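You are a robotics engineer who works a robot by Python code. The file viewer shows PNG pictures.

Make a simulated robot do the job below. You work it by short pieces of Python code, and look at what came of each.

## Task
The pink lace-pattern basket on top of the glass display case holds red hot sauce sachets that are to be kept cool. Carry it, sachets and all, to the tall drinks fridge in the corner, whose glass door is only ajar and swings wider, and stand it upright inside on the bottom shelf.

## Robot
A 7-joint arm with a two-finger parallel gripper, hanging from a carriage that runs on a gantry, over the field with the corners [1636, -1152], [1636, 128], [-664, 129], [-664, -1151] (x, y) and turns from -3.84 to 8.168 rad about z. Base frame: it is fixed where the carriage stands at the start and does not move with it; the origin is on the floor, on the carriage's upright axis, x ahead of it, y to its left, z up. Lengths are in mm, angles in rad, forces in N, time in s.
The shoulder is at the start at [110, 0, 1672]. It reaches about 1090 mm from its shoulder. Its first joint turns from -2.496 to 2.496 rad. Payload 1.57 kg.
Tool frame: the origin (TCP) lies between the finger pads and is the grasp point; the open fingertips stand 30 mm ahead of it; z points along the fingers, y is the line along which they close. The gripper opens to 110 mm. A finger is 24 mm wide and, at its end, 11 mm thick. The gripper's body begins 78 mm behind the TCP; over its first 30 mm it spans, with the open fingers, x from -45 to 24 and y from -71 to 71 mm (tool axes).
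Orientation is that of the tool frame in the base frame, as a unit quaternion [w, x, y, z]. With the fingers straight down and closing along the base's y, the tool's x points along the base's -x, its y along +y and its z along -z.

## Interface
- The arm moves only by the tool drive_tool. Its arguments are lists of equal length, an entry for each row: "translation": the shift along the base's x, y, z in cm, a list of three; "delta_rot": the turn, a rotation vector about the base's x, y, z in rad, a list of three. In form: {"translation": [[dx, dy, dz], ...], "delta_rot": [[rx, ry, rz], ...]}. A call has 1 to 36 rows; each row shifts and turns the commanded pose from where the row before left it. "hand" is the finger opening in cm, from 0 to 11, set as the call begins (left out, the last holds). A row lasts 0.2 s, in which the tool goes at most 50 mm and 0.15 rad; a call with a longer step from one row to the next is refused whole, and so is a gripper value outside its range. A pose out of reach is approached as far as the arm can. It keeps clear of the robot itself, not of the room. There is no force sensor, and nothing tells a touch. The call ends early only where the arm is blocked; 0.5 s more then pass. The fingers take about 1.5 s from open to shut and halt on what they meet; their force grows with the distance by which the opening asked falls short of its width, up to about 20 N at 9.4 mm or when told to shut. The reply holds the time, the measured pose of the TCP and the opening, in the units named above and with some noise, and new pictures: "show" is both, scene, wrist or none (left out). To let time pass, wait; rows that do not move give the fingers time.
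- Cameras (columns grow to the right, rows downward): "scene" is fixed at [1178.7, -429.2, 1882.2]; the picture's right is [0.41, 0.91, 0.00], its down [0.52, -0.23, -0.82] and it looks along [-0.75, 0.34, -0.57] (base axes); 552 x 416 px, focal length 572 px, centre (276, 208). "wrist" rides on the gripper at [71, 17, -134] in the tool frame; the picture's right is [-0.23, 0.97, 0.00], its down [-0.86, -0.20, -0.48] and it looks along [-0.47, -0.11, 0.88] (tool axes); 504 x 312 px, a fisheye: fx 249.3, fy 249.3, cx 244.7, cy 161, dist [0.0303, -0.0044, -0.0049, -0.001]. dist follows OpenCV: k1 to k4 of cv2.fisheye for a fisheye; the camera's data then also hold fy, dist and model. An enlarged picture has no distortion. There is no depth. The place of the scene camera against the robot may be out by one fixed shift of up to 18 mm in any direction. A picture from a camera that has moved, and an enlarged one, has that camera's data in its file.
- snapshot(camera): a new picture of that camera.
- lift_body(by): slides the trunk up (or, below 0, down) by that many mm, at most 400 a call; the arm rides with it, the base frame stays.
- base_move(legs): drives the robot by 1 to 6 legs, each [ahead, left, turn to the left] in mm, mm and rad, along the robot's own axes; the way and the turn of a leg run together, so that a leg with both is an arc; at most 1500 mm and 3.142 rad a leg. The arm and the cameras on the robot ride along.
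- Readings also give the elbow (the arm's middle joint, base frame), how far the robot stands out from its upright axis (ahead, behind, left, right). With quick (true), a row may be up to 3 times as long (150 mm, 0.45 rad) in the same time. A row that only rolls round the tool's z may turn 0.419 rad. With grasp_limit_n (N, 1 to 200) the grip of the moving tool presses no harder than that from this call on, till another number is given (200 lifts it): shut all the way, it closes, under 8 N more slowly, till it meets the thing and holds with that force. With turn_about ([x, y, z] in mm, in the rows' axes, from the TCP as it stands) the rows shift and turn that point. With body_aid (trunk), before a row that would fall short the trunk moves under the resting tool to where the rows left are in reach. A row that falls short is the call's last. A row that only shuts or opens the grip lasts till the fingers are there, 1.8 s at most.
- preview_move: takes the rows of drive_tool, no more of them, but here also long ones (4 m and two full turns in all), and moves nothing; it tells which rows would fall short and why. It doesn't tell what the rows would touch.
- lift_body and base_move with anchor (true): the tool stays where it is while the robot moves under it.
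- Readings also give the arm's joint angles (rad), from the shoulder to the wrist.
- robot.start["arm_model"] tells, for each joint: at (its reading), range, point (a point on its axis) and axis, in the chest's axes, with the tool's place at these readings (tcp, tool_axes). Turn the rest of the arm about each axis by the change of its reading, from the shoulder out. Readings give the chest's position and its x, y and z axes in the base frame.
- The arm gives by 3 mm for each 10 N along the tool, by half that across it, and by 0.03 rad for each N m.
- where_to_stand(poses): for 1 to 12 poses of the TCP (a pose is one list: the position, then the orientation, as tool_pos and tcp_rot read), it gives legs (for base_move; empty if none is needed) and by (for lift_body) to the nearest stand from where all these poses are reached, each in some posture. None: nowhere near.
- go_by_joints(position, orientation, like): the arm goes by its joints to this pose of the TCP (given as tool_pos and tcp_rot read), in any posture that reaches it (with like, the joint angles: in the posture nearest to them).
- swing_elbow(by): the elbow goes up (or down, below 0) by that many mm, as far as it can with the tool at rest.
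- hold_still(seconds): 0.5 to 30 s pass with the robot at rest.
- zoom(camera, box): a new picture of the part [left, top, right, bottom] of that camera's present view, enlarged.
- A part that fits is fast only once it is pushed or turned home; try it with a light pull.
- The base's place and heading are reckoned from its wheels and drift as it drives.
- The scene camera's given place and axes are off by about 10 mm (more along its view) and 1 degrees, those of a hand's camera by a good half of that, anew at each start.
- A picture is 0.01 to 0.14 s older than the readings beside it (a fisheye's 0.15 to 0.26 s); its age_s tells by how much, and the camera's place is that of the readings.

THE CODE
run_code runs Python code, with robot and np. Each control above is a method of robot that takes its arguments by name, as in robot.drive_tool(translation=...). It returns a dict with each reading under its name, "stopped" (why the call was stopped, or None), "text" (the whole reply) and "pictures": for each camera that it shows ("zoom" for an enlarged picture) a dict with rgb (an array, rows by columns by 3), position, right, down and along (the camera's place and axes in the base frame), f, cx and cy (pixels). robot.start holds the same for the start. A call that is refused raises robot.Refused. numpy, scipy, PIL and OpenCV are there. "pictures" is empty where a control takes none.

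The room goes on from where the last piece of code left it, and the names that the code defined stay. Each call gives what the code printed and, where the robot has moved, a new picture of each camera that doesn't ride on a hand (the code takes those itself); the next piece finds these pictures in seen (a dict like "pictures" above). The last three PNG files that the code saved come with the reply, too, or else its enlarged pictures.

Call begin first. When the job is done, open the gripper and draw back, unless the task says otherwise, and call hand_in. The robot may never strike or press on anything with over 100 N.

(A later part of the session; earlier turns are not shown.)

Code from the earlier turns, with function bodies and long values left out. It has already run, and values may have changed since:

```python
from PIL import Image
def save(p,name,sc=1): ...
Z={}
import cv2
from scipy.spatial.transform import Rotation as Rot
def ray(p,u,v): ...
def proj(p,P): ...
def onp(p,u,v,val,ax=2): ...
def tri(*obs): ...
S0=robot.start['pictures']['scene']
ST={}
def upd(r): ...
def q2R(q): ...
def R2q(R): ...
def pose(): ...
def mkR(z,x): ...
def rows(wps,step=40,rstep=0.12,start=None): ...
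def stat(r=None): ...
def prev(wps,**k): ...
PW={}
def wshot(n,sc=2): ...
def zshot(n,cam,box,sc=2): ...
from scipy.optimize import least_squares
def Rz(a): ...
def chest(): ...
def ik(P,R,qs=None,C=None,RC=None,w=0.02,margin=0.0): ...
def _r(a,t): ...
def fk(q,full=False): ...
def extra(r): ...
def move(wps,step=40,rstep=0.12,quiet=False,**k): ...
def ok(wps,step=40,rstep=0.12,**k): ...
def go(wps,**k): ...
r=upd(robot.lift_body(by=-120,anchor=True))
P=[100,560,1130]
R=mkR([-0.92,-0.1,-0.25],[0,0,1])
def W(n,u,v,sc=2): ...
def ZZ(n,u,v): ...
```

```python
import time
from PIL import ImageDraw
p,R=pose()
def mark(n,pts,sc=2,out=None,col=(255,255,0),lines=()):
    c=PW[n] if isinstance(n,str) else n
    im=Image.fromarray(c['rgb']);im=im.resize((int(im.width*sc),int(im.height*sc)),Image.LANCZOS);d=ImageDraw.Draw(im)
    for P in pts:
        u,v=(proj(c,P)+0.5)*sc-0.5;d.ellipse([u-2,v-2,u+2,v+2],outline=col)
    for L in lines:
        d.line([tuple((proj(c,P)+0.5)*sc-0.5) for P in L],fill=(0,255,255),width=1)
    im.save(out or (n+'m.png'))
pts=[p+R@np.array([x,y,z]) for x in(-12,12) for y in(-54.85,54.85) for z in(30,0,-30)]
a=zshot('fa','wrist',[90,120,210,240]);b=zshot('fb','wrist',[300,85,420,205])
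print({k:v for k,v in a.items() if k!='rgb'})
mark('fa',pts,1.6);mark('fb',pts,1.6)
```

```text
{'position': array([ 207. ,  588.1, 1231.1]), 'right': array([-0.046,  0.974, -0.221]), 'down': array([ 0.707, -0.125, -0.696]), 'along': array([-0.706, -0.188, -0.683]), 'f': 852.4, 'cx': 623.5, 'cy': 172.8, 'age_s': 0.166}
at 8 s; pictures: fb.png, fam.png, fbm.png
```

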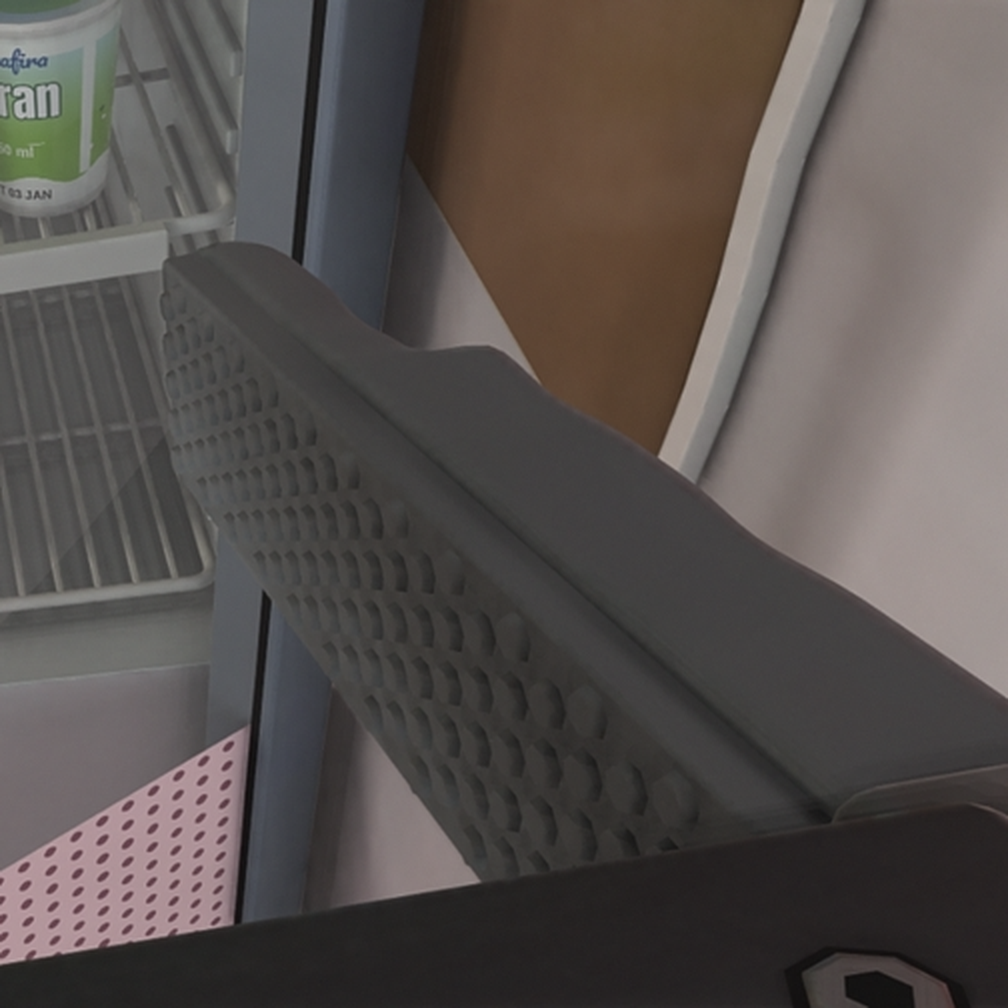

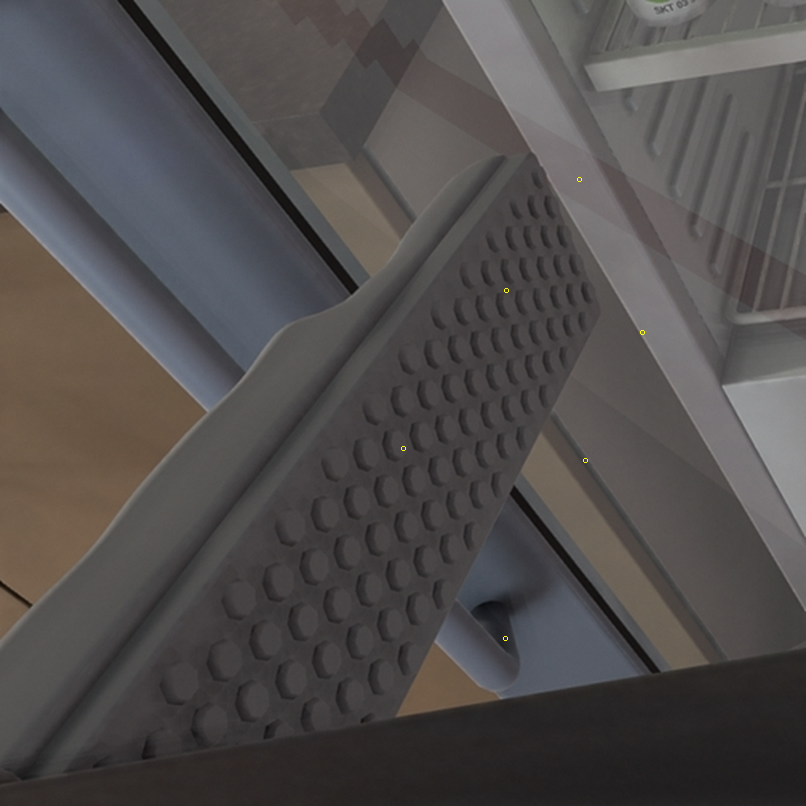

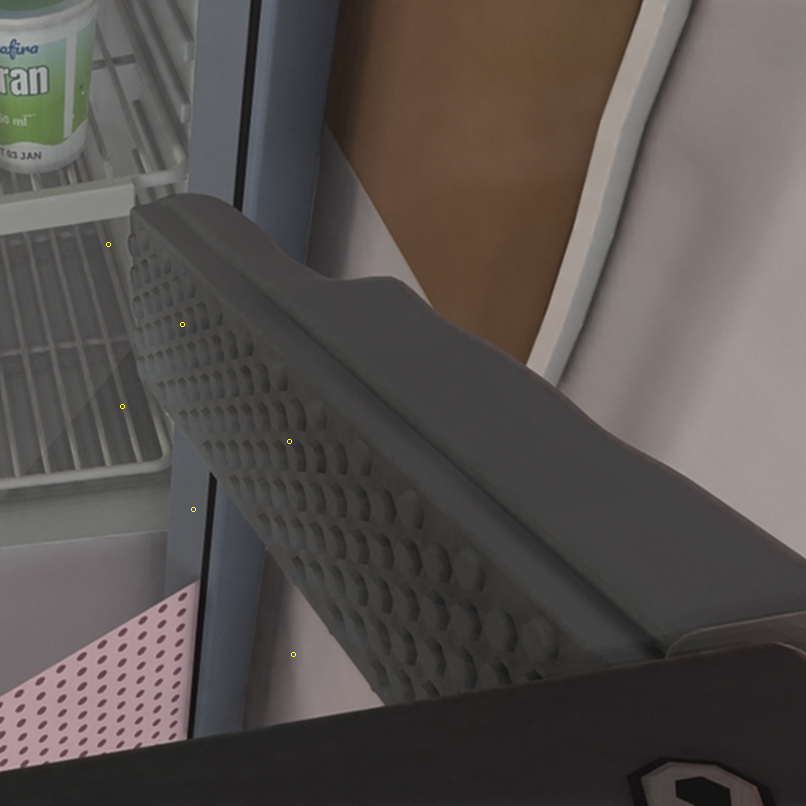

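```python
import os
SC={}
sift=cv2.SIFT_create(nfeatures=1500,contrastThreshold=0.02)
def tile(cam,box):
    return robot.zoom(camera=cam,box=list(box))['pictures']['zoom']
def scan(n):
    w=wshot(n);tl=[]
    for b in ([40,0,200,160],[170,0,330,160],[300,0,460,160],[20,110,180,270],[170,90,330,250],[330,80,490,240]):
        tl.append(tile('wrist',b))
    SC[n]=dict(w=w,tiles=tl,pose=pose(),cam='wrist')
    save(w,n+'.png',2)
    return w
scan('s0')
tl=[]
for x in (0,138,276,368):
    for y in (0,104,208,278):
        tl.append(tile('scene',[x,y,x+184,y+138]))
SC['S']=dict(w=S0,tiles=tl,cam='scene')
HINGE=np.array([-400.,760]);DOORA=np.radians(34);DL=600
BOX={'wall':([-2000,780,0],[3000,1500,3000]),'counter':([-1000,-2000,0],[-260,170,920]),'case':([470,-2000,0],[1100,50,1335]),
     'basket':([510,-400,1300],[810,0,1500]),'fridge':([-1000,165,0],[-395,780,2100])}
def dbox(P,lo,hi):
    d=np.maximum(np.array(lo)-P,P-np.array(hi));return np.linalg.norm(np.maximum(d,0),axis=-1)+np.minimum(d.max(-1),0)
def body(q,C,RC):
    p,R,pts=fk(q,True);pts=pts@RC.T+C;p=RC@p+C;R=RC@R
    S=[(x,55) for x in pts[:11]]+[(x,48) for x in pts[11:15]]
    for l,r in [((-10,0,-130),45),((-10,50,-93),30),((-10,-50,-93),30),((65,15,-135),30)]: S.append((p+R@np.array(l,float),r))
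    return np.array([s[0] for s in S]),np.array([s[1] for s in S])
def clear(q,C=None,RC=None,a=None,skip=()):
    if C is None:C,RC=chest()
    P,r=body(q,C,RC);out={}
    for k,(lo,hi) in BOX.items():
        if k not in skip: out[k]=float((dbox(P,lo,hi)-r).min())
    a=DOORA if a is None else a
    if 'door' not in skip:
        u=np.array([np.sin(a),-np.cos(a)]);n=np.array([np.cos(a),np.sin(a)])
        L=np.c_[(P[:,:2]-HINGE)@u,(P[:,:2]-HINGE)@n,P[:,2]]
        out['door']=float((dbox(L,[0,-45,80],[DL,10,2100])-r).min())
    return out
def sim(wps,qs=None,C=None,RC=None,start=None,skip=(),verbose=True):
    if C is None:C,RC=chest()
    q=np.array(ST['joint angles']) if qs is None else np.array(qs)
    if start is None:
        p,R=fk(q);start=(RC@p+C,RC@R)
    T,D=rows(wps,start=start);p,R=start;mn={};me=0
    for t,d in zip(T,D):
        p=p+np.array(t)*10;R=Rot.from_rotvec(d).as_matrix()@R
        q,e1,e2=ik(p,R,q,C,RC);me=max(me,e1+300*e2)
        for k,v in clear(q,C,RC,skip=skip).items(): mn[k]=min(mn.get(k,1e9),round(v))
    if verbose: print('sim: maxerr',round(me,1),'q',q,mn)
    return q,me,mn
print(clear(ST['joint angles']))
sim([([110,430,1000],mkR([-0.9,-0.1,-0.35],[0,0,1]))])
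sim([([120,430,900],mkR([-0.8,0.1,-0.45],[0,0,1]))])
sim([([80,330,900],mkR([-0.8,0.3,-0.45],[0,0,1]))]);
save(SC['s0']['w'],'s0.png',1)
```

```text
{'wall': 131.50625413617263, 'counter': 554.0283653559842, 'case': 263.9449416947519, 'basket': 318.8301928095405, 'fridge': 476.5170706310852, 'door': 198.80001040804163}
sim: maxerr 0 q [-1.186  0.546  0.148 -0.283  0.705 -0.522  0.36 ] {'wall': 157, 'counter': 495, 'case': 254, 'basket': 311, 'fridge': 477, 'door': 198}
sim: maxerr 0 q [-1.239  0.5    0.21  -0.295  0.848 -0.43   0.257] {'wall': 153, 'counter': 471, 'case': 250, 'basket': 311, 'fridge': 477, 'door': 195}
sim: maxerr 56.3 q [-1.844  0.416  0.628 -0.297  0.933 -0.523  0.064] {'wall': 161, 'counter': 405, 'case': 203, 'basket': 309, 'fridge': 415, 'door': 117}
at 8 s; pictures: s0.png
```

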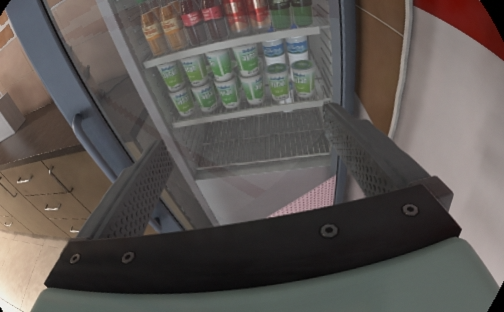

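```python
go([([110,450,1020],mkR([-0.9,-0.15,-0.2],[0,0.3,1]))]);scan('s1')
go([([100,450,900],mkR([-0.85,0.1,-0.3],[0,-0.3,1]))]);scan('s2');
```

```text
>> ["joints allow a turn about the tool's z of: [2.094, -4.363]"]
t 9.1 pos [ 108.7  448.5 1021. ] z [-0.966 -0.152 -0.208] x [-0.242  0.254  0.936] open 109.7 
  q [-1.129, 0.492, 0.091, -0.195, 0.819, -0.621, 0.782] elb [345.5, 382.1, 1263.1] base [-2.3, 1.0, 0.003] chest [0.0, -0.8, 1466.3] stopped None
  err [-1.3 -1.5  1. ] [ 0.003  0.007 -0.008]
  >> ["joints allow a turn about the tool's z of: [2.793, -3.665]"]
t 10.6 pos [ 99.5 450.2 899.7] z [-0.938  0.106 -0.331] x [-0.347 -0.267  0.899] open 109.7 
  q [-1.056, 0.438, 0.059, -0.215, 0.983, -0.501, 0.07] elb [341.8, 343.0, 1195.0] base [-2.3, 1.0, 0.003] chest [-0.1, -1.2, 1466.2] stopped None
  err [-0.5  0.2 -0.3] [-0.     0.     0.005]
at 11 s; pictures: scene, s1.png, s2.png
```

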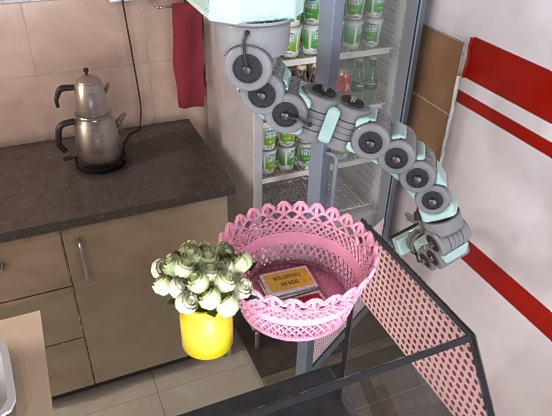

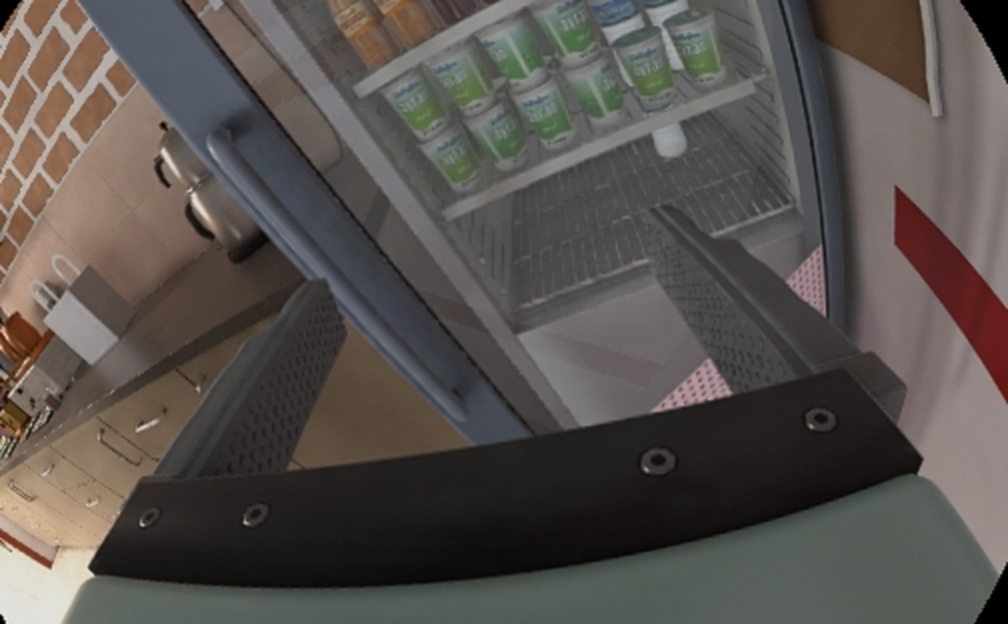

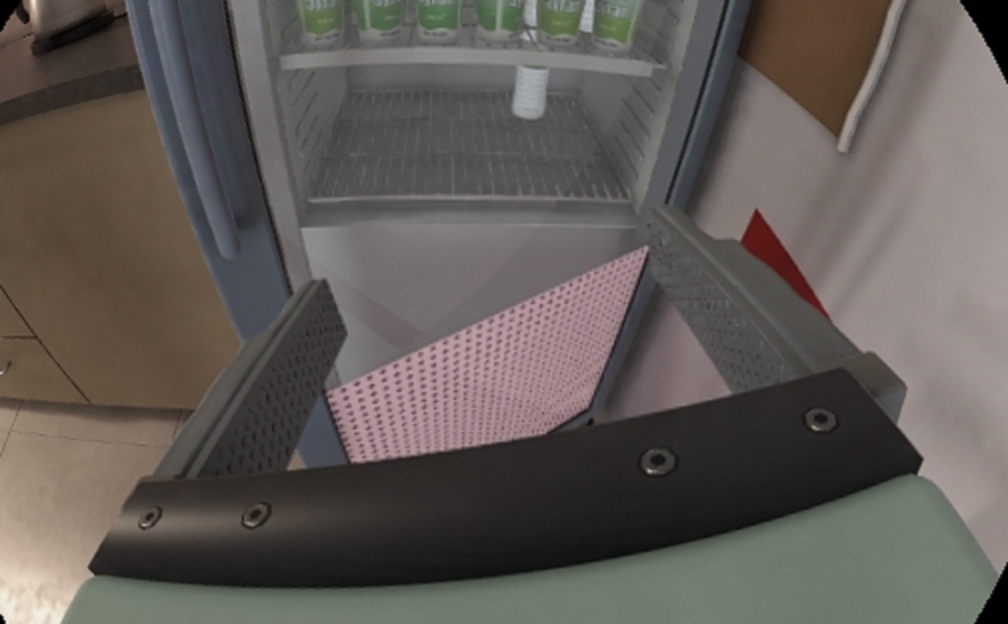

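```python
z=[-0.9,0.1,-0.25]
go([([100,480,920],mkR(z,[0,-1,0.2]))]);scan('s3')
go([([100,480,920],mkR(z,[0,0,1])),([100,500,950],mkR(z,[0,1,0.1]))]);scan('s4')
go([([100,520,950],mkR([-0.9,0,-0.45],[0,0.3,-1]))]);scan('s5');
```

```text
>> ["joints allow a turn about the tool's z of: [3.84, -2.618]"]
t 13.3 pos [100.2 480.5 920.8] z [-0.957  0.109 -0.27 ] x [-0.155 -0.975  0.158] open 109.7 
  q [-0.927, 0.417, -0.03, -0.162, 1.021, -0.527, -0.867] elb [346.2, 342.7, 1184.3] base [-2.3, 1.0, 0.003] chest [-0.5, -0.9, 1464.7] stopped None
  err [0.2 0.5 0.8] [-0.002 -0.004 -0.003]
  >> ["joints allow a turn about the tool's z of: [1.047, -5.585]"]
t 18.7 pos [100.6 501.2 949.1] z [-0.957  0.107 -0.271] x [0.077 0.99  0.119] open 109.7 
  q [-1.148, 0.445, 0.096, -0.178, 1.035, -0.552, 1.97] elb [332.4, 364.8, 1211.6] base [-2.3, 1.0, 0.003] chest [-0.5, -0.8, 1464.7] stopped None
  err [ 0.6  1.2 -0.9] [-0.003 -0.004 -0.001]
PREVIEW would fall short: row 10, 11, 12 (row 10: joint 7 at its end (1 is at the shoulder); short by 2.0 mm and 0.105 rad; another posture of the arm reaches the last pose; with body_aid the robot looks for a place from which the rows are in reach)
at 19 s; pictures: scene, s3.png, s4.png, s5.png
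```

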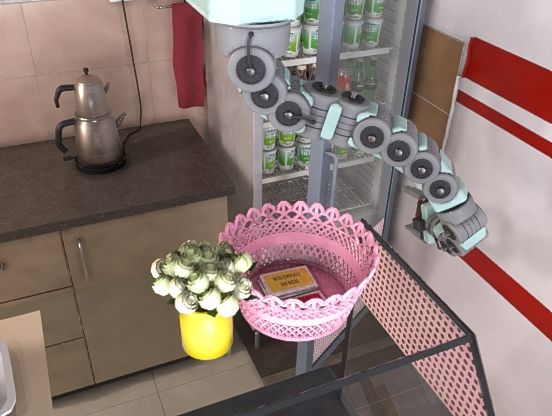

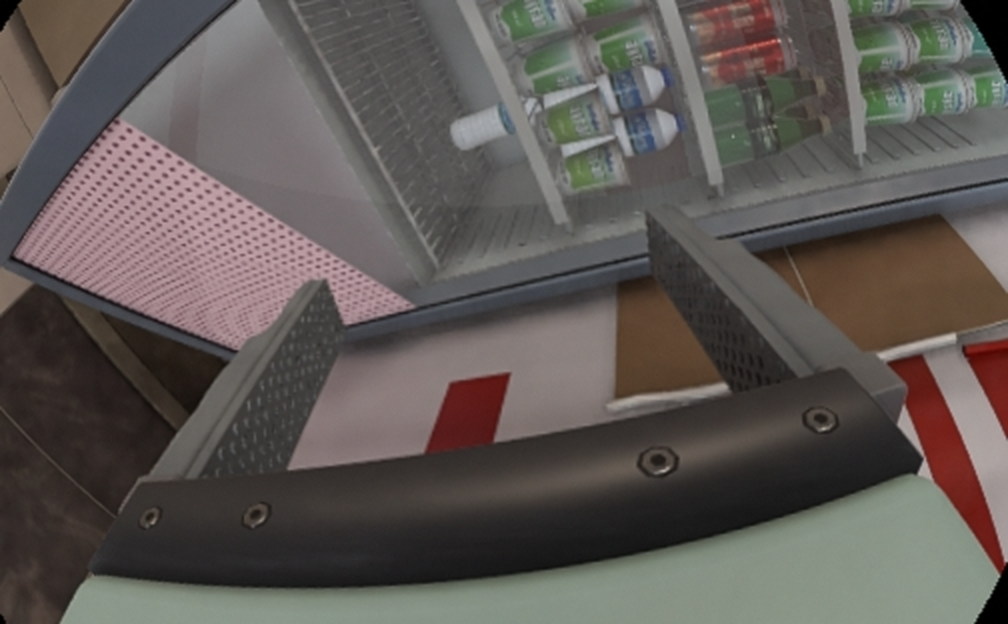

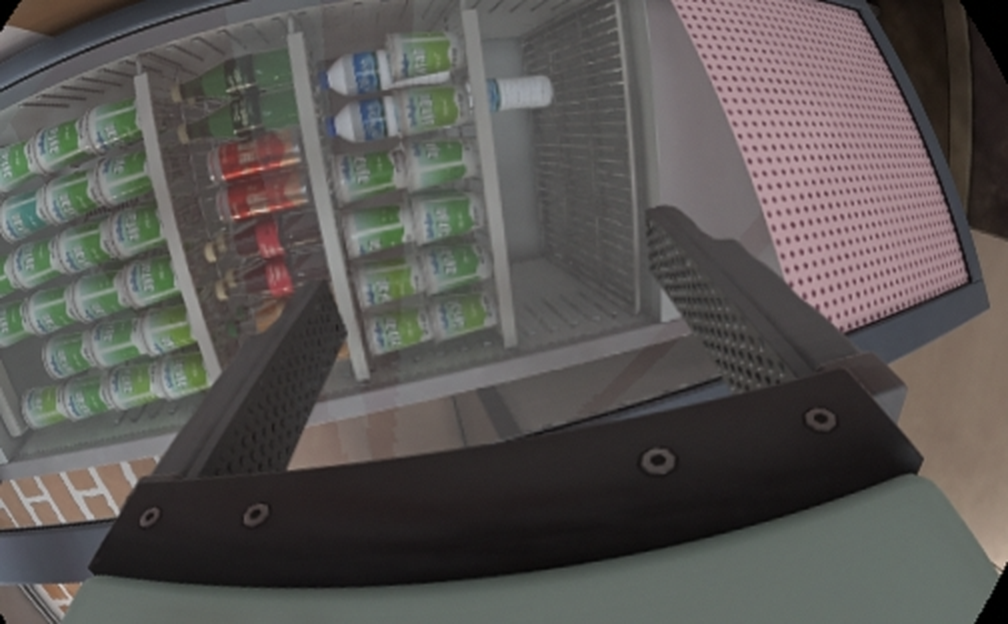

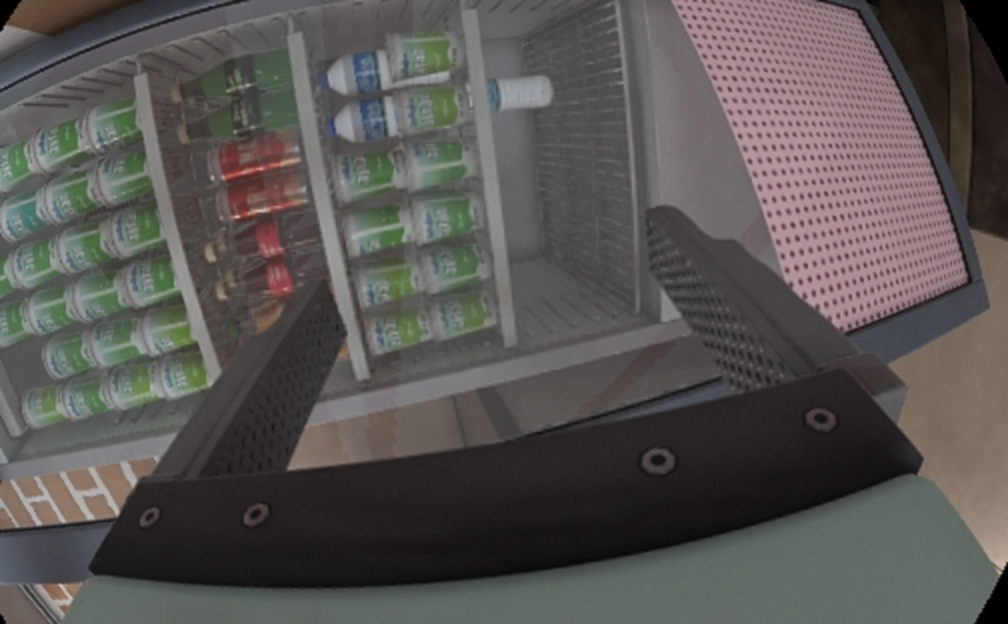

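```python
del SC['s5']
CAMR_T=None
def rays(p,uv):
    d=np.c_[(uv[:,0]-p['cx'])/p['f'],(uv[:,1]-p['cy'])/p['f'],np.ones(len(uv))]
    d=d@np.array([p['right'],p['down'],p['along']]);return d/np.linalg.norm(d,axis=1)[:,None]
def feats(n):
    s=SC[n]
    if 'D' in s: return
    D=[];F=[];O=[]
    for t in s['tiles']:
        g=cv2.cvtColor(t['rgb'],cv2.COLOR_RGB2GRAY);g=cv2.createCLAHE(2,(4,4)).apply(g)
        k,f=sift.detectAndCompute(g,None)
        if f is None: continue
        uv=np.array([x.pt for x in k])+0.25  # pixel centre convention
        D.append(rays(t,uv));F.append(np.sqrt(f/(f.sum(1,keepdims=True)+1e-9)))
    s['D']=np.vstack(D);s['F']=np.vstack(F).astype(np.float32)
    s['o']=np.mean([t['position'] for t in s['tiles']],0)
    s['Rc']=np.array([s['w']['right'],s['w']['down'],s['w']['along']]).T
def match(a,b,tol=0.03):
    A,B=SC[a],SC[b];t=B['o']-A['o'];t/=np.linalg.norm(t)
    nA=np.cross(A['D'],t);nA/=np.linalg.norm(nA,axis=1)[:,None]
    E=np.abs(nA@B['D'].T)
    dist=2-2*A['F']@B['F'].T;dist[E>tol]=9
    j=dist.argmin(1);d1=dist[np.arange(len(j)),j]
    same=(B['D'][j]@B['D'].T)>np.cos(0.004)
    d2=np.where(same,9,dist).min(1)
    good=(d1<0.55*d2)&(d1<0.25)
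    return np.c_[np.where(good)[0],j[good]]
for n in SC: feats(n);print(n,len(SC[n]['D']),np.ptp([t['position'] for t in SC[n]['tiles']],axis=0))
import itertools
MT={}
for a,b in itertools.combinations(SC,2):
    MT[a,b]=match(a,b,0.045 if 'S' in(a,b) else 0.025);print(a,b,len(MT[a,b]),end='; ')
```

```text
s0 5940 [0. 0. 0.]
S 16121 [0. 0. 0.]
s1 6977 [0. 0. 0.]
s2 5521 [0. 0. 0.]
s3 7634 [0. 0. 0.]
s4 8910 [0. 0. 0.]
s0 S 123; s0 s1 666; s0 s2 324; s0 s3 199; s0 s4 417; S s1 247; S s2 255; S s3 269; S s4 174; s1 s2 435; s1 s3 321; s1 s4 483; s2 s3 572; s2 s4 366; s3 s4 407;
at 19 s; pictures: none, as the robot has not moved
```

```python
def solve(MT,x0=None,fs=(0.01,0.004,0.002,0.001,0.0007),fing=None):
    names=[n for n in SC if n!='S'];N=len(names)
    def cams(x):
        out={}
        for n in SC:
            s=SC[n];Rc=s['Rc']
            if n=='S': dt,dr=x[6:9],x[9:12];ex=np.zeros(3);et=ex
            else:
                dt,dr=x[0:3],x[3:6];i=names.index(n);ex=x[12+6*i:15+6*i];et=x[15+6*i:18+6*i]
            out[n]=(s['o']+Rc@dt+et,Rot.from_rotvec((Rc@dr+ex)/1000).as_matrix())
        return out
    def epi(x):
        c=cams(x);r=[]
        for (a,b),m in MT.items():
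            if len(m)==0: continue
            da=SC[a]['D'][m[:,0]]@c[a][1].T;db=SC[b]['D'][m[:,1]]@c[b][1].T;t=c[b][0]-c[a][0];t/=np.linalg.norm(t)
            na=np.cross(t,da);nb=np.cross(t,db)
            r.append((na*db).sum(1)/np.sqrt((na**2).sum(1)+(nb**2).sum(1)))
        return np.concatenate(r)
    sig=np.r_[[5,5,7],[7]*3,[15,15,20],[15]*3,np.tile([1.5,1.5,1.5,.4,.4,.4],N)]
    x=np.zeros(12+6*N)
    if x0 is not None:x[:len(x0)]=x0
    for f in fs:
        def res(x):
            e=epi(x)/f;e=np.sign(e)*np.sqrt(np.log1p(e*e))
            return np.r_[e*0.7,x/sig,(fing(x) if fing else [])]
        s=least_squares(res,x,x_scale=sig,diff_step=None,max_nfev=30);x=s.x
        e=epi(x);print(f,x[:12],'inl',np.mean(np.abs(e)<0.001).round(2),np.median(np.abs(e)))
    cov=np.linalg.inv(s.jac.T@s.jac);print('sd',np.sqrt(np.diag(cov))[:12]);print(x[12:].reshape(-1,6))
    return x
X=solve(MT)
```

```text
0.01 [ -0.57    0.743   1.499  -6.889   6.641 -15.744   7.659  15.877 -13.444   7.423  -3.152 -27.163] inl 0.21 0.0027742016732259134
0.004 [ -0.704  -0.133   2.896  -7.585   7.063 -16.689   9.087  26.448 -26.867  13.631  -2.761 -36.601] inl 0.38 0.0016923363258388262
0.002 [ -0.596   0.376   3.178  -7.514   6.555 -16.212   9.457  30.725 -31.18   15.683  -1.721 -41.022] inl 0.45 0.0012552078250032811
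0.001 [ -0.072   0.212   5.128  -6.774   5.375 -15.221  12.43   29.823 -28.192  15.61   -2.717 -41.305] inl 0.48 0.0011398985463635766
0.0007 [  0.235   0.186   6.16   -6.205   4.592 -14.354  13.514  30.174 -26.552  15.955  -3.204 -40.447] inl 0.48 0.0011287961120980117
sd [0.335 1.05  1.738 0.913 1.428 2.136 2.622 2.459 5.922 1.218 1.139 2.263]
[[  7.579  -6.916  -5.228   0.268   0.918  -0.407]
 [  1.13    1.038   0.494  -0.577  -0.849  -0.439]
 [-11.975   6.441   1.15    0.503  -0.011   0.197]
 [  0.233  -1.683   1.367  -0.336  -0.442   0.138]
 [  4.643   0.691   2.11    0.119   0.385   0.522]]
at 19 s; pictures: none, as the robot has not moved
```

```python
upd(robot.hold_still(seconds=1));scan('s5');feats('s5')
A,B=SC['s4'],SC['s5']
print(A['o'],B['o'],Rot.from_matrix(B['Rc']@A['Rc'].T).as_rotvec()*1000)
dist=2-2*A['F']@B['F'].T;dist[A['D']@B['D'].T<np.cos(0.02)]=9;j=dist.argmin(1);g=dist.min(1)<0.05
d=np.cross(A['D'][g],B['D'][j[g]]);print(g.sum(),np.median(d,0)*1000,np.std(d,0)*1000)
for i in range(5):
    r=upd(robot.hold_still(seconds=0.5));w=robot.snapshot(camera='wrist')['pictures']['wrist'];print(ST['tool_pos'],ST['tcp_rot'],ST['joint angles'],w['position'],w['along'])
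print([ (t['f'],t['cx'],t['cy']) for t in A['tiles']])
```

```text
[238.9 557.9 977.7] [239.5 559.2 979.3] [ 3.216 -0.049  2.264]
5541 [0.57  0.002 2.577] [5.113 6.496 4.206]
[100.8, 501.3, 949.1] [-0.476, 0.559, 0.568, -0.372] [-1.148, 0.445, 0.096, -0.178, 1.035, -0.552, 1.969] [239.5 559.2 979.3] [-0.906 -0.377 -0.192]
[100.8, 501.3, 949.1] [-0.476, 0.559, 0.568, -0.372] [-1.148, 0.445, 0.096, -0.178, 1.035, -0.552, 1.969] [239.4 559.2 979.3] [-0.906 -0.377 -0.192]
[100.8, 501.3, 949.1] [-0.476, 0.559, 0.568, -0.372] [-1.148, 0.445, 0.096, -0.178, 1.035, -0.552, 1.969] [239.5 559.2 979.3] [-0.906 -0.377 -0.192]
[100.8, 501.3, 949.1] [-0.476, 0.559, 0.568, -0.372] [-1.148, 0.445, 0.096, -0.178, 1.035, -0.552, 1.969] [239.4 559.2 979.3] [-0.906 -0.377 -0.192]
[100.8, 501.3, 949.1] [-0.476, 0.559, 0.568, -0.372] [-1.148, 0.445, 0.096, -0.178, 1.035, -0.552, 1.969] [239.5 559.2 979.3] [-0.906 -0.377 -0.192]
[(454.0, 586.1, 483.3), (652.9, 234.0, 506.4), (422.0, -95.2, 476.6), (466.0, 627.8, 165.4), (729.5, 234.1, 221.6), (428.4, -152.2, 254.7)]
at 22 s; pictures: scene, s5.png
```

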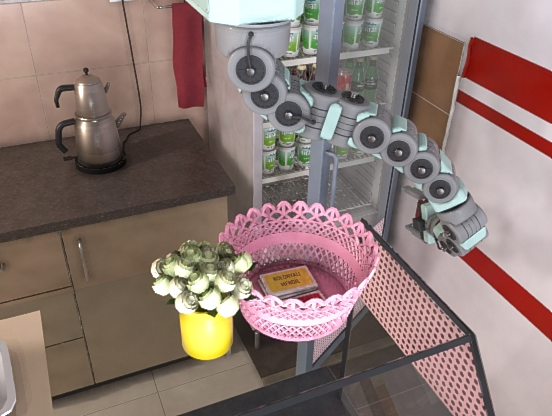

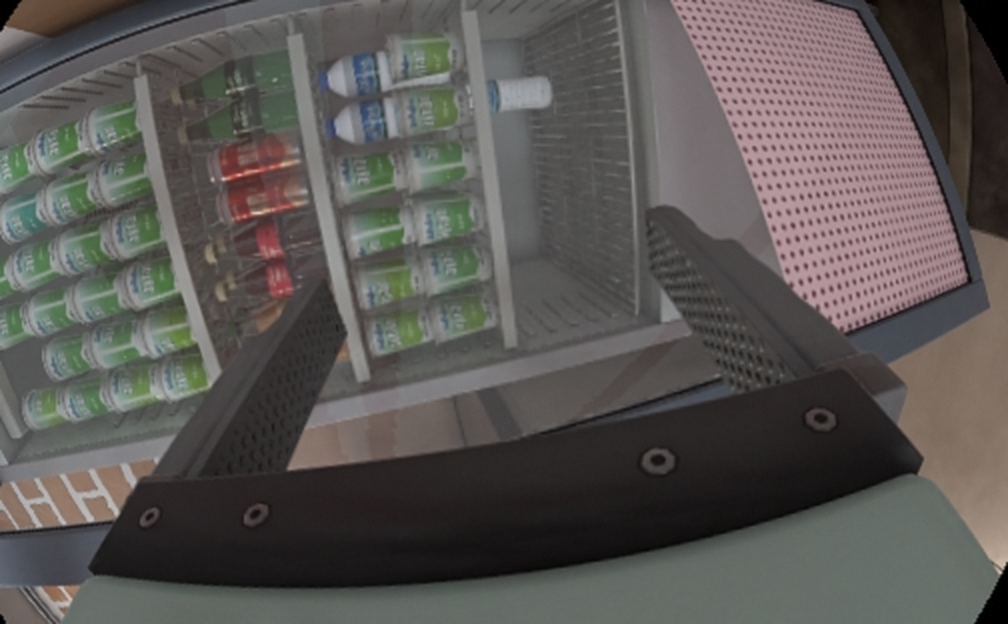

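```python
_scan=scan
def still(s=0.8): upd(robot.hold_still(seconds=s))
def scan(n): still();return _scan(n)
for n in ['s0','s1','s2','s3','s4']: SC.pop(n)
z=[-0.9,0.1,-0.25]
go([([100,450,900],mkR([-0.85,0.1,-0.15],[0,-0.2,1]))],quiet=True);scan('s2')
go([([100,480,920],mkR([-0.9,-0.1,-0.25],[0,-1,0.0]))],quiet=True);scan('s3')
go([([100,480,960],mkR([-0.9,-0.1,-0.25],[0,-0.5,-1]))],quiet=True);scan('s4')
go([([100,480,960],mkR([-0.9,-0.1,-0.25],[0,-1,0.3])),([110,450,1020],mkR([-0.9,-0.15,-0.2],[0,0.3,1]))],quiet=True);scan('s1')
go([([100,560,1130],mkR([-0.92,-0.1,-0.25],[0,0,1]))]);scan('s0');
```

```text
>> ["joints allow a turn about the tool's z of: [2.618, -3.665]"]
  err [ 0.5 -2.2 -0.4] [-0.002  0.001  0.005]
PREVIEW would fall short: row 4, 5, 6, 7, 8, 9, 11 (row 4: the arm can't take that pose from this posture; short by 3.0 mm and 0.052 rad; the last pose is in reach with the trunk moved by -50.0 mm; with body_aid the robot looks for a place from which the rows are in reach)
PREVIEW would fall short: row 6, 8, 10, 14 (row 6: joint 6 at its end (1 is at the shoulder); short by 4.0 mm and 0.122 rad; another posture of the arm reaches the last pose; with body_aid the robot looks for a place from which the rows are in reach)
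  >> ["joints allow a turn about the tool's z of: [2.094, -4.363]"]
  err [-1.7 -0.3  1. ] [-0.004 -0.004 -0.01 ]
  >> ["joints allow a turn about the tool's z of: [2.094, -4.189]"]
t 34.9 pos [ 102.2  560.5 1126.9] z [-0.958 -0.113 -0.263] x [-0.261 -0.032  0.965] open 109.7 
  q [-1.148, 0.531, 0.049, -0.131, 0.99, -0.649, 0.859] elb [326.6, 419.2, 1331.5] base [-2.3, 1.0, 0.003] chest [0.9, -1.0, 1462.7] stopped None
  err [ 2.2  0.5 -3.1] [ 0.002 -0.002  0.009]
at 36 s; pictures: scene, s4.png, s1.png, s0.png
```

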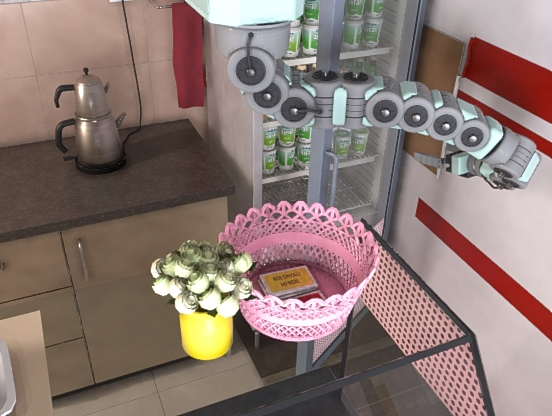

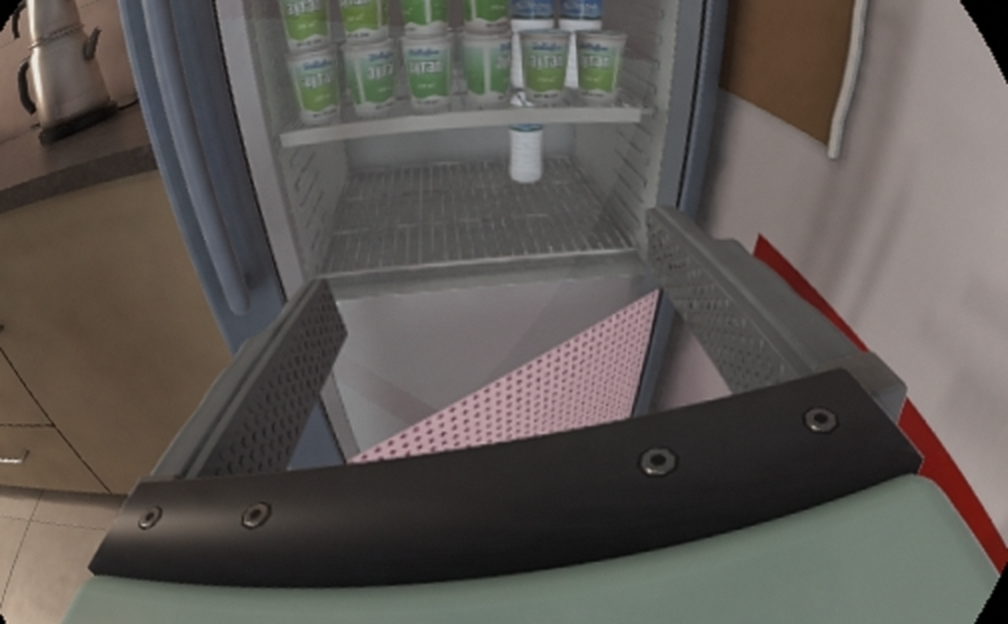

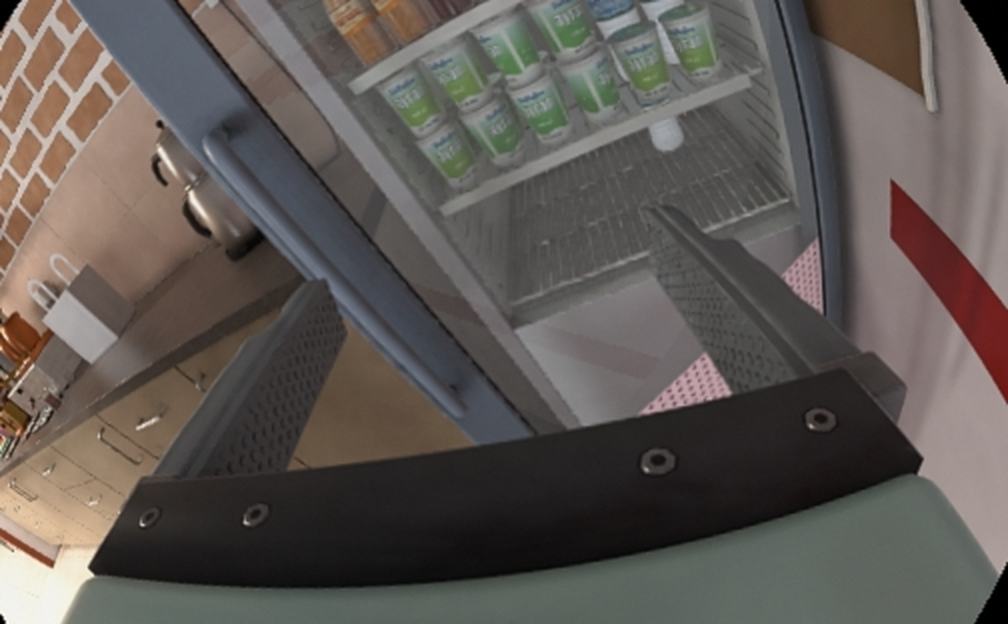

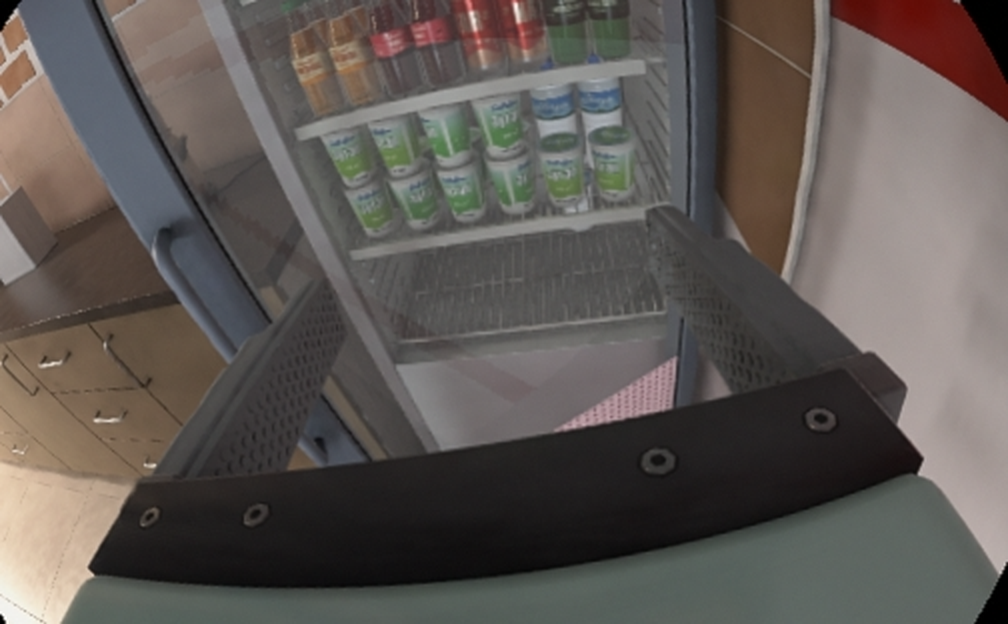

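```python
SC.pop('s3');SC.pop('s4')
go([([110,450,1020],mkR([-0.9,-0.15,-0.2],[0,0.3,1])),([100,450,900],mkR([-0.85,0.1,-0.3],[0,-0.3,1]))],quiet=True)
go([([100,480,920],mkR(z,[0,-1,0.2]))]);scan('s3')
GM=Image.new('L',(1008,624),0);d=ImageDraw.Draw(GM)
d.polygon([(0,624),(80,560),(135,470),(300,272),(335,272),(355,335),(300,460),(720,385),(640,270),(640,198),(680,198),(750,235),(850,345),(915,365),(935,470),(1008,540),(1008,624)],fill=255)
GM=np.array(GM)>0
def projv(p,D):
    x,y,zz=D@p['right'],D@p['down'],D@p['along'];r=np.hypot(x,y);t=np.arctan2(r,zz);k=p['dist']
    td=t*(1+k[0]*t**2+k[1]*t**4+k[2]*t**6+k[3]*t**8)
    return np.c_[p['cx']+p['f']*td*x/r,p['cy']+p['fy']*td*y/r]
def prep(n):
    s=SC[n];feats(n)
    if s['cam']=='wrist' and 'masked' not in s:
        uv=np.round(projv(s['w'],s['D'])*2).astype(int)
        g=(uv[:,0]>2)&(uv[:,0]<1005)&(uv[:,1]>2)&(uv[:,1]<621)
        g[g]&=~GM[uv[g,1],uv[g,0]]
        s['D']=s['D'][g];s['F']=s['F'][g];s['masked']=1
for n in SC:prep(n)
MT={}
for a,b in itertools.combinations(SC,2):
    MT[a,b]=match(a,b,0.045 if 'S' in(a,b) else 0.025);print(a,b,len(MT[a,b]),end='; ')
X=solve(MT);print(list(SC))
```

```text
>> ["joints allow a turn about the tool's z of: [2.967, -3.665]"]
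  err [-2.   0.9  2.5] [0.    0.004 0.002]
  >> ["joints allow a turn about the tool's z of: [3.84, -2.618]"]
t 40.4 pos [100.3 480.  920.5] z [-0.958  0.108 -0.265] x [-0.154 -0.975  0.159] open 109.7 
  q [-0.735, 0.4, -0.143, -0.14, 0.984, -0.517, -0.784] elb [352.1, 328.6, 1170.0] base [-2.3, 1.0, 0.003] chest [0.8, -0.9, 1462.7] stopped None
  err [0.3 0.  0.5] [-0.003  0.001 -0.002]
S s5 150; S s2 203; S s1 296; S s0 156; S s3 291; s5 s2 598; s5 s1 631; s5 s0 610; s5 s3 382; s2 s1 549; s2 s0 352; s2 s3 511; s1 s0 520; s1 s3 253; s0 s3 192; 0.01 [ -0.587   3.239  -0.275  -6.992  -0.415  -2.675 -13.204   2.411   6.72    1.646   9.27   -6.598] inl 0.3 0.0020295568315046417
0.004 [ -1.326   7.043   1.081  -3.144   0.295  -0.686 -25.273  20.1    12.204  12.07   16.971  -9.655] inl 0.45 0.0013023809706887088
0.002 [ -1.414   8.138   2.468  -0.715   1.192  -2.173 -43.958  38.833   4.339  21.936  24.27  -10.04 ] inl 0.49 0.0010581196011768528
0.001 [ -1.346   8.186   2.957  -0.235   1.409  -2.649 -51.335  44.541  -1.371  24.933  26.774 -10.088] inl 0.5 0.0010267813714978933
0.0007 [ -1.258   8.032   3.295  -0.187   1.361  -2.706 -51.634  44.305  -2.253  24.926  26.727 -10.08 ] inl 0.5 0.0010196028694495433
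sd [0.319 0.918 1.824 0.91  1.345 2.092 2.649 2.622 6.313 1.295 1.183 2.128]
[[-0.471 -1.225 -0.286 -0.199 -0.385 -0.157]
 [-0.265 -1.189 -0.347  0.001  0.044  0.424]
 [-0.221  2.56   1.977 -0.231  0.118  0.149]
 [-0.417  1.063 -0.693 -0.432  0.148 -0.074]
 [ 1.08   0.172 -1.624  0.859  0.115 -0.316]]
['S', 's5', 's2', 's1', 's0', 's3']
at 41 s; pictures: scene, s3.png
```

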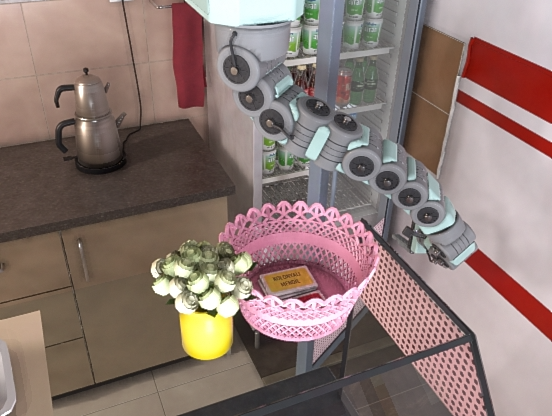

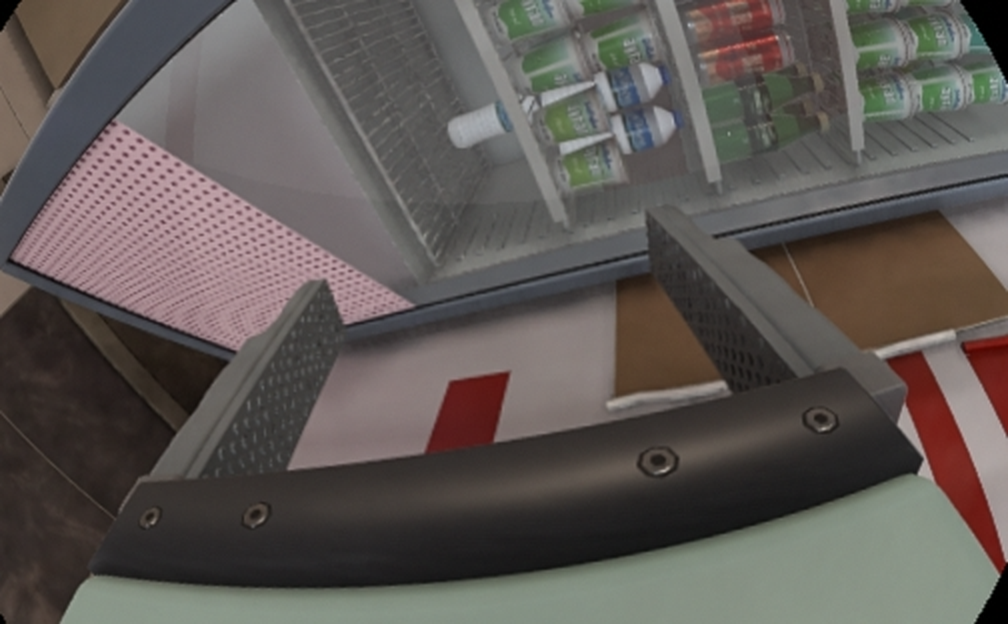

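```python
pf,Rf=np.array([100.3,560.5,1126.3]),None
# camera in tool frame (nominal) from a settled scan
s=SC['s0'];p_,R_=s['pose'];CT=R_.T@(s['o']-p_);RCT=R_.T@s['Rc'];print(CT,RCT)
def camray(p,u,v):
    d=np.array([(u-p['cx'])/p['f'],(v-p['cy'])/p['f'],1]);return d/np.linalg.norm(d)
FO=[(camray(PW['fa'],533/1.6,152/1.6),[12,-55.5,30]),(camray(PW['fa'],600/1.6,312/1.6),[-12,-55.5,30]),(camray(PW['fb'],130/1.6,208/1.6),[12,55.5,30]),(camray(PW['fb'],138/1.6,372/1.6),[-12,55.5,30])]
def fing(x):
    o=CT+RCT@x[:3];Rr=RCT@Rot.from_rotvec(x[3:6]/1000).as_matrix();r=[]
    for d,P in FO:
        d=Rr@d;v=np.array(P)-o;r.append(v-d*(v@d))
    return np.concatenate(r)/1.0
print(fing(np.zeros(6)).reshape(-1,3),fing(X).reshape(-1,3))
X=solve(MT,X,fs=(0.002,0.001),fing=fing);print(fing(X).reshape(-1,3))
```

```text
[  70.948   14.601 -133.302] [[-0.228 -0.854 -0.467]
 [ 0.974 -0.201 -0.108]
 [-0.002 -0.479  0.878]]
[[-3.992  4.272  0.553]
 [-3.396  4.614  0.4  ]
 [-2.645 -1.926 -0.435]
 [-2.764 -1.436 -1.016]] [[3.542 6.203 3.98 ]
 [3.46  6.178 4.464]
 [5.079 1.341 1.363]
 [4.435 1.97  1.615]]
0.002 [ -0.284   2.596  11.626  -0.566   2.895  -4.413 -51.11   38.282  13.621  23.166  26.348 -12.234] inl 0.49 0.0010979993742991877
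0.001 [ -0.604   3.076  11.823   0.425   3.997  -5.426 -55.79   43.368   8.621  25.743  27.917 -13.203] inl 0.5 0.0010268048210940856
sd [0.299 0.457 0.99  0.931 1.286 1.967 2.892 2.719 6.704 1.3   1.232 2.083]
[[-0.32   0.651 -0.236 -0.609 -0.53   0.913]
 [-0.608 -1.738  0.737  0.114 -0.416 -0.193]
 [-0.375  2.236  1.689 -0.109  0.772  0.005]
 [-0.86   0.76  -0.987 -0.295  0.13  -0.016]
 [ 0.963 -0.881 -2.359  0.902  0.087 -0.681]]
[[ 1.202  1.856  1.202]
 [ 0.352  2.029  1.04 ]
 [ 1.878  2.476 -0.041]
 [ 0.399  2.792 -0.572]]
at 41 s; pictures: none, as the robot has not moved
```

```python
XW=X[:6].copy();XS=np.zeros(6)
def cc(p):
    if p.get('cc'):return p
    x=XS if np.linalg.norm(np.array(p['position'])-S0['position'])<1 else XW
    Rc=np.array([p['right'],p['down'],p['along']]).T;q=dict(p);q['position']=np.array(p['position'])+Rc@x[:3]
    Rc=Rc@Rot.from_rotvec(x[3:6]/1000).as_matrix();q['right'],q['down'],q['along']=Rc.T;q['cc']=1;return q
def W(n,u,v,sc=2): return (cc(PW[n]),(u+0.5)/sc-0.5,(v+0.5)/sc-0.5)
def mark(n,pts=(),sc=2,out=None,col=(255,255,0),lines=()):
    c=cc(PW[n] if isinstance(n,str) else n)
    im=Image.fromarray(c['rgb']);im=im.resize((int(im.width*sc),int(im.height*sc)),Image.LANCZOS);d=ImageDraw.Draw(im)
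    for P in pts:
        u,v=(proj(c,P)+0.5)*sc-0.5;d.ellipse([u-2,v-2,u+2,v+2],outline=col)
    for L in lines:
        d.line([tuple((proj(c,P)+0.5)*sc-0.5) for P in L],fill=(0,255,255),width=1)
    im.save(out or (n+'m.png'))
def T(name,*o): 
    r=tri(*[W(*x) for x in o]);print(name,np.round(r[0]),r[1]);return r[0]
T('handle top att',('s0',165,235),('s1',220,131))
T('handle bot att',('s0',318,443),('s1',455,392))
T('shelf2 L',('s0',353,256),('s1',444,212),('s2',282,141),('s5',510,345))
T('shelf2 R',('s1',750,80),('s2',640,115),('s3',560,222),('s5',468,12))
T('shelf3 L',('s0',298,134),('s1',351,89),('s5',362,380))
T('sill L',('s0',396,365),('s1',515,329),('s5',660,322))
T('wire L',('s0',398,344),('s1',510,305),('s5',637,312))
T('wire R',('s1',790,205),('s2',638,250),('s3',436,266),('s0',663,312))
T('bottle',('s2',526,178),('s3',451,133),('s5',548,92),('s1',668,146))
T('pink TR',('s2',660,289),('s3',416,307),('s1',818,238),('s0',677,355))
T('pink BL',('s3',13,259),('s5',970,282),('w1',416,374),('w2',429,392))
T('pink BR',('s5',857,8),('w1',580,238),('w2',594,262),('s3',232,351))
T('door outer corner',('s5',988,303),('w1',408,392),('w2',422,408),('w0',292,28))
T('stripe',('s2',759,235),('s3',510,372),('s1',891,181))
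T('board',('s2',833,158),('s3',608,405),('s1',932,111))
for n in('s0','s1','s2','s3','s5'):print(n,SC[n]['o'])
```

```text
handle top att [ -53.  301. 1102.] [1.2, 1.2]
handle bot att [-52. 300. 827.] [2.1, 2.1]
shelf2 L [-409.  241.  815.] [1.7, 2.0, 2.6, 2.8]
shelf2 R [-412.  706.  814.] [2.0, 2.8, 2.6, 0.8]
shelf3 L [-410.  239. 1033.] [0.3, 1.8, 1.7]
sill L [-386.  234.  574.] [1.4, 0.5, 0.9]
wire L [-423.  239.  594.] [2.7, 2.7, 4.3]
wire R [-415.  726.  598.] [8.4, 6.4, 6.0, 4.3]
bottle [-749.  608.  585.] [8.1, 7.5, 3.6, 4.2]
pink TR [-327.  733.  587.] [2.3, 2.1, 2.7, 1.3]
pink BL [-90. 318. 155.] [4.9, 7.4, 2.5, 2.8]
pink BR [-371.  749.   76.] [13.8, 5.1, 3.8, 5.6]
door outer corner [-66. 276.  93.] [3.7, 2.8, 8.1, 5.0]
stripe [-209.  784.  739.] [1.2, 2.1, 1.9]
board [-127.  779.  866.] [1.7, 2.9, 1.7]
s0 [ 210.2  587.1 1230.4]
s1 [ 217.6  503.9 1111.8]
s2 [217.1 437.7 996.2]
s3 [212.5 398.9 983.5]
s5 [239.5 559.2 979.3]
at 41 s; pictures: none, as the robot has not moved
```

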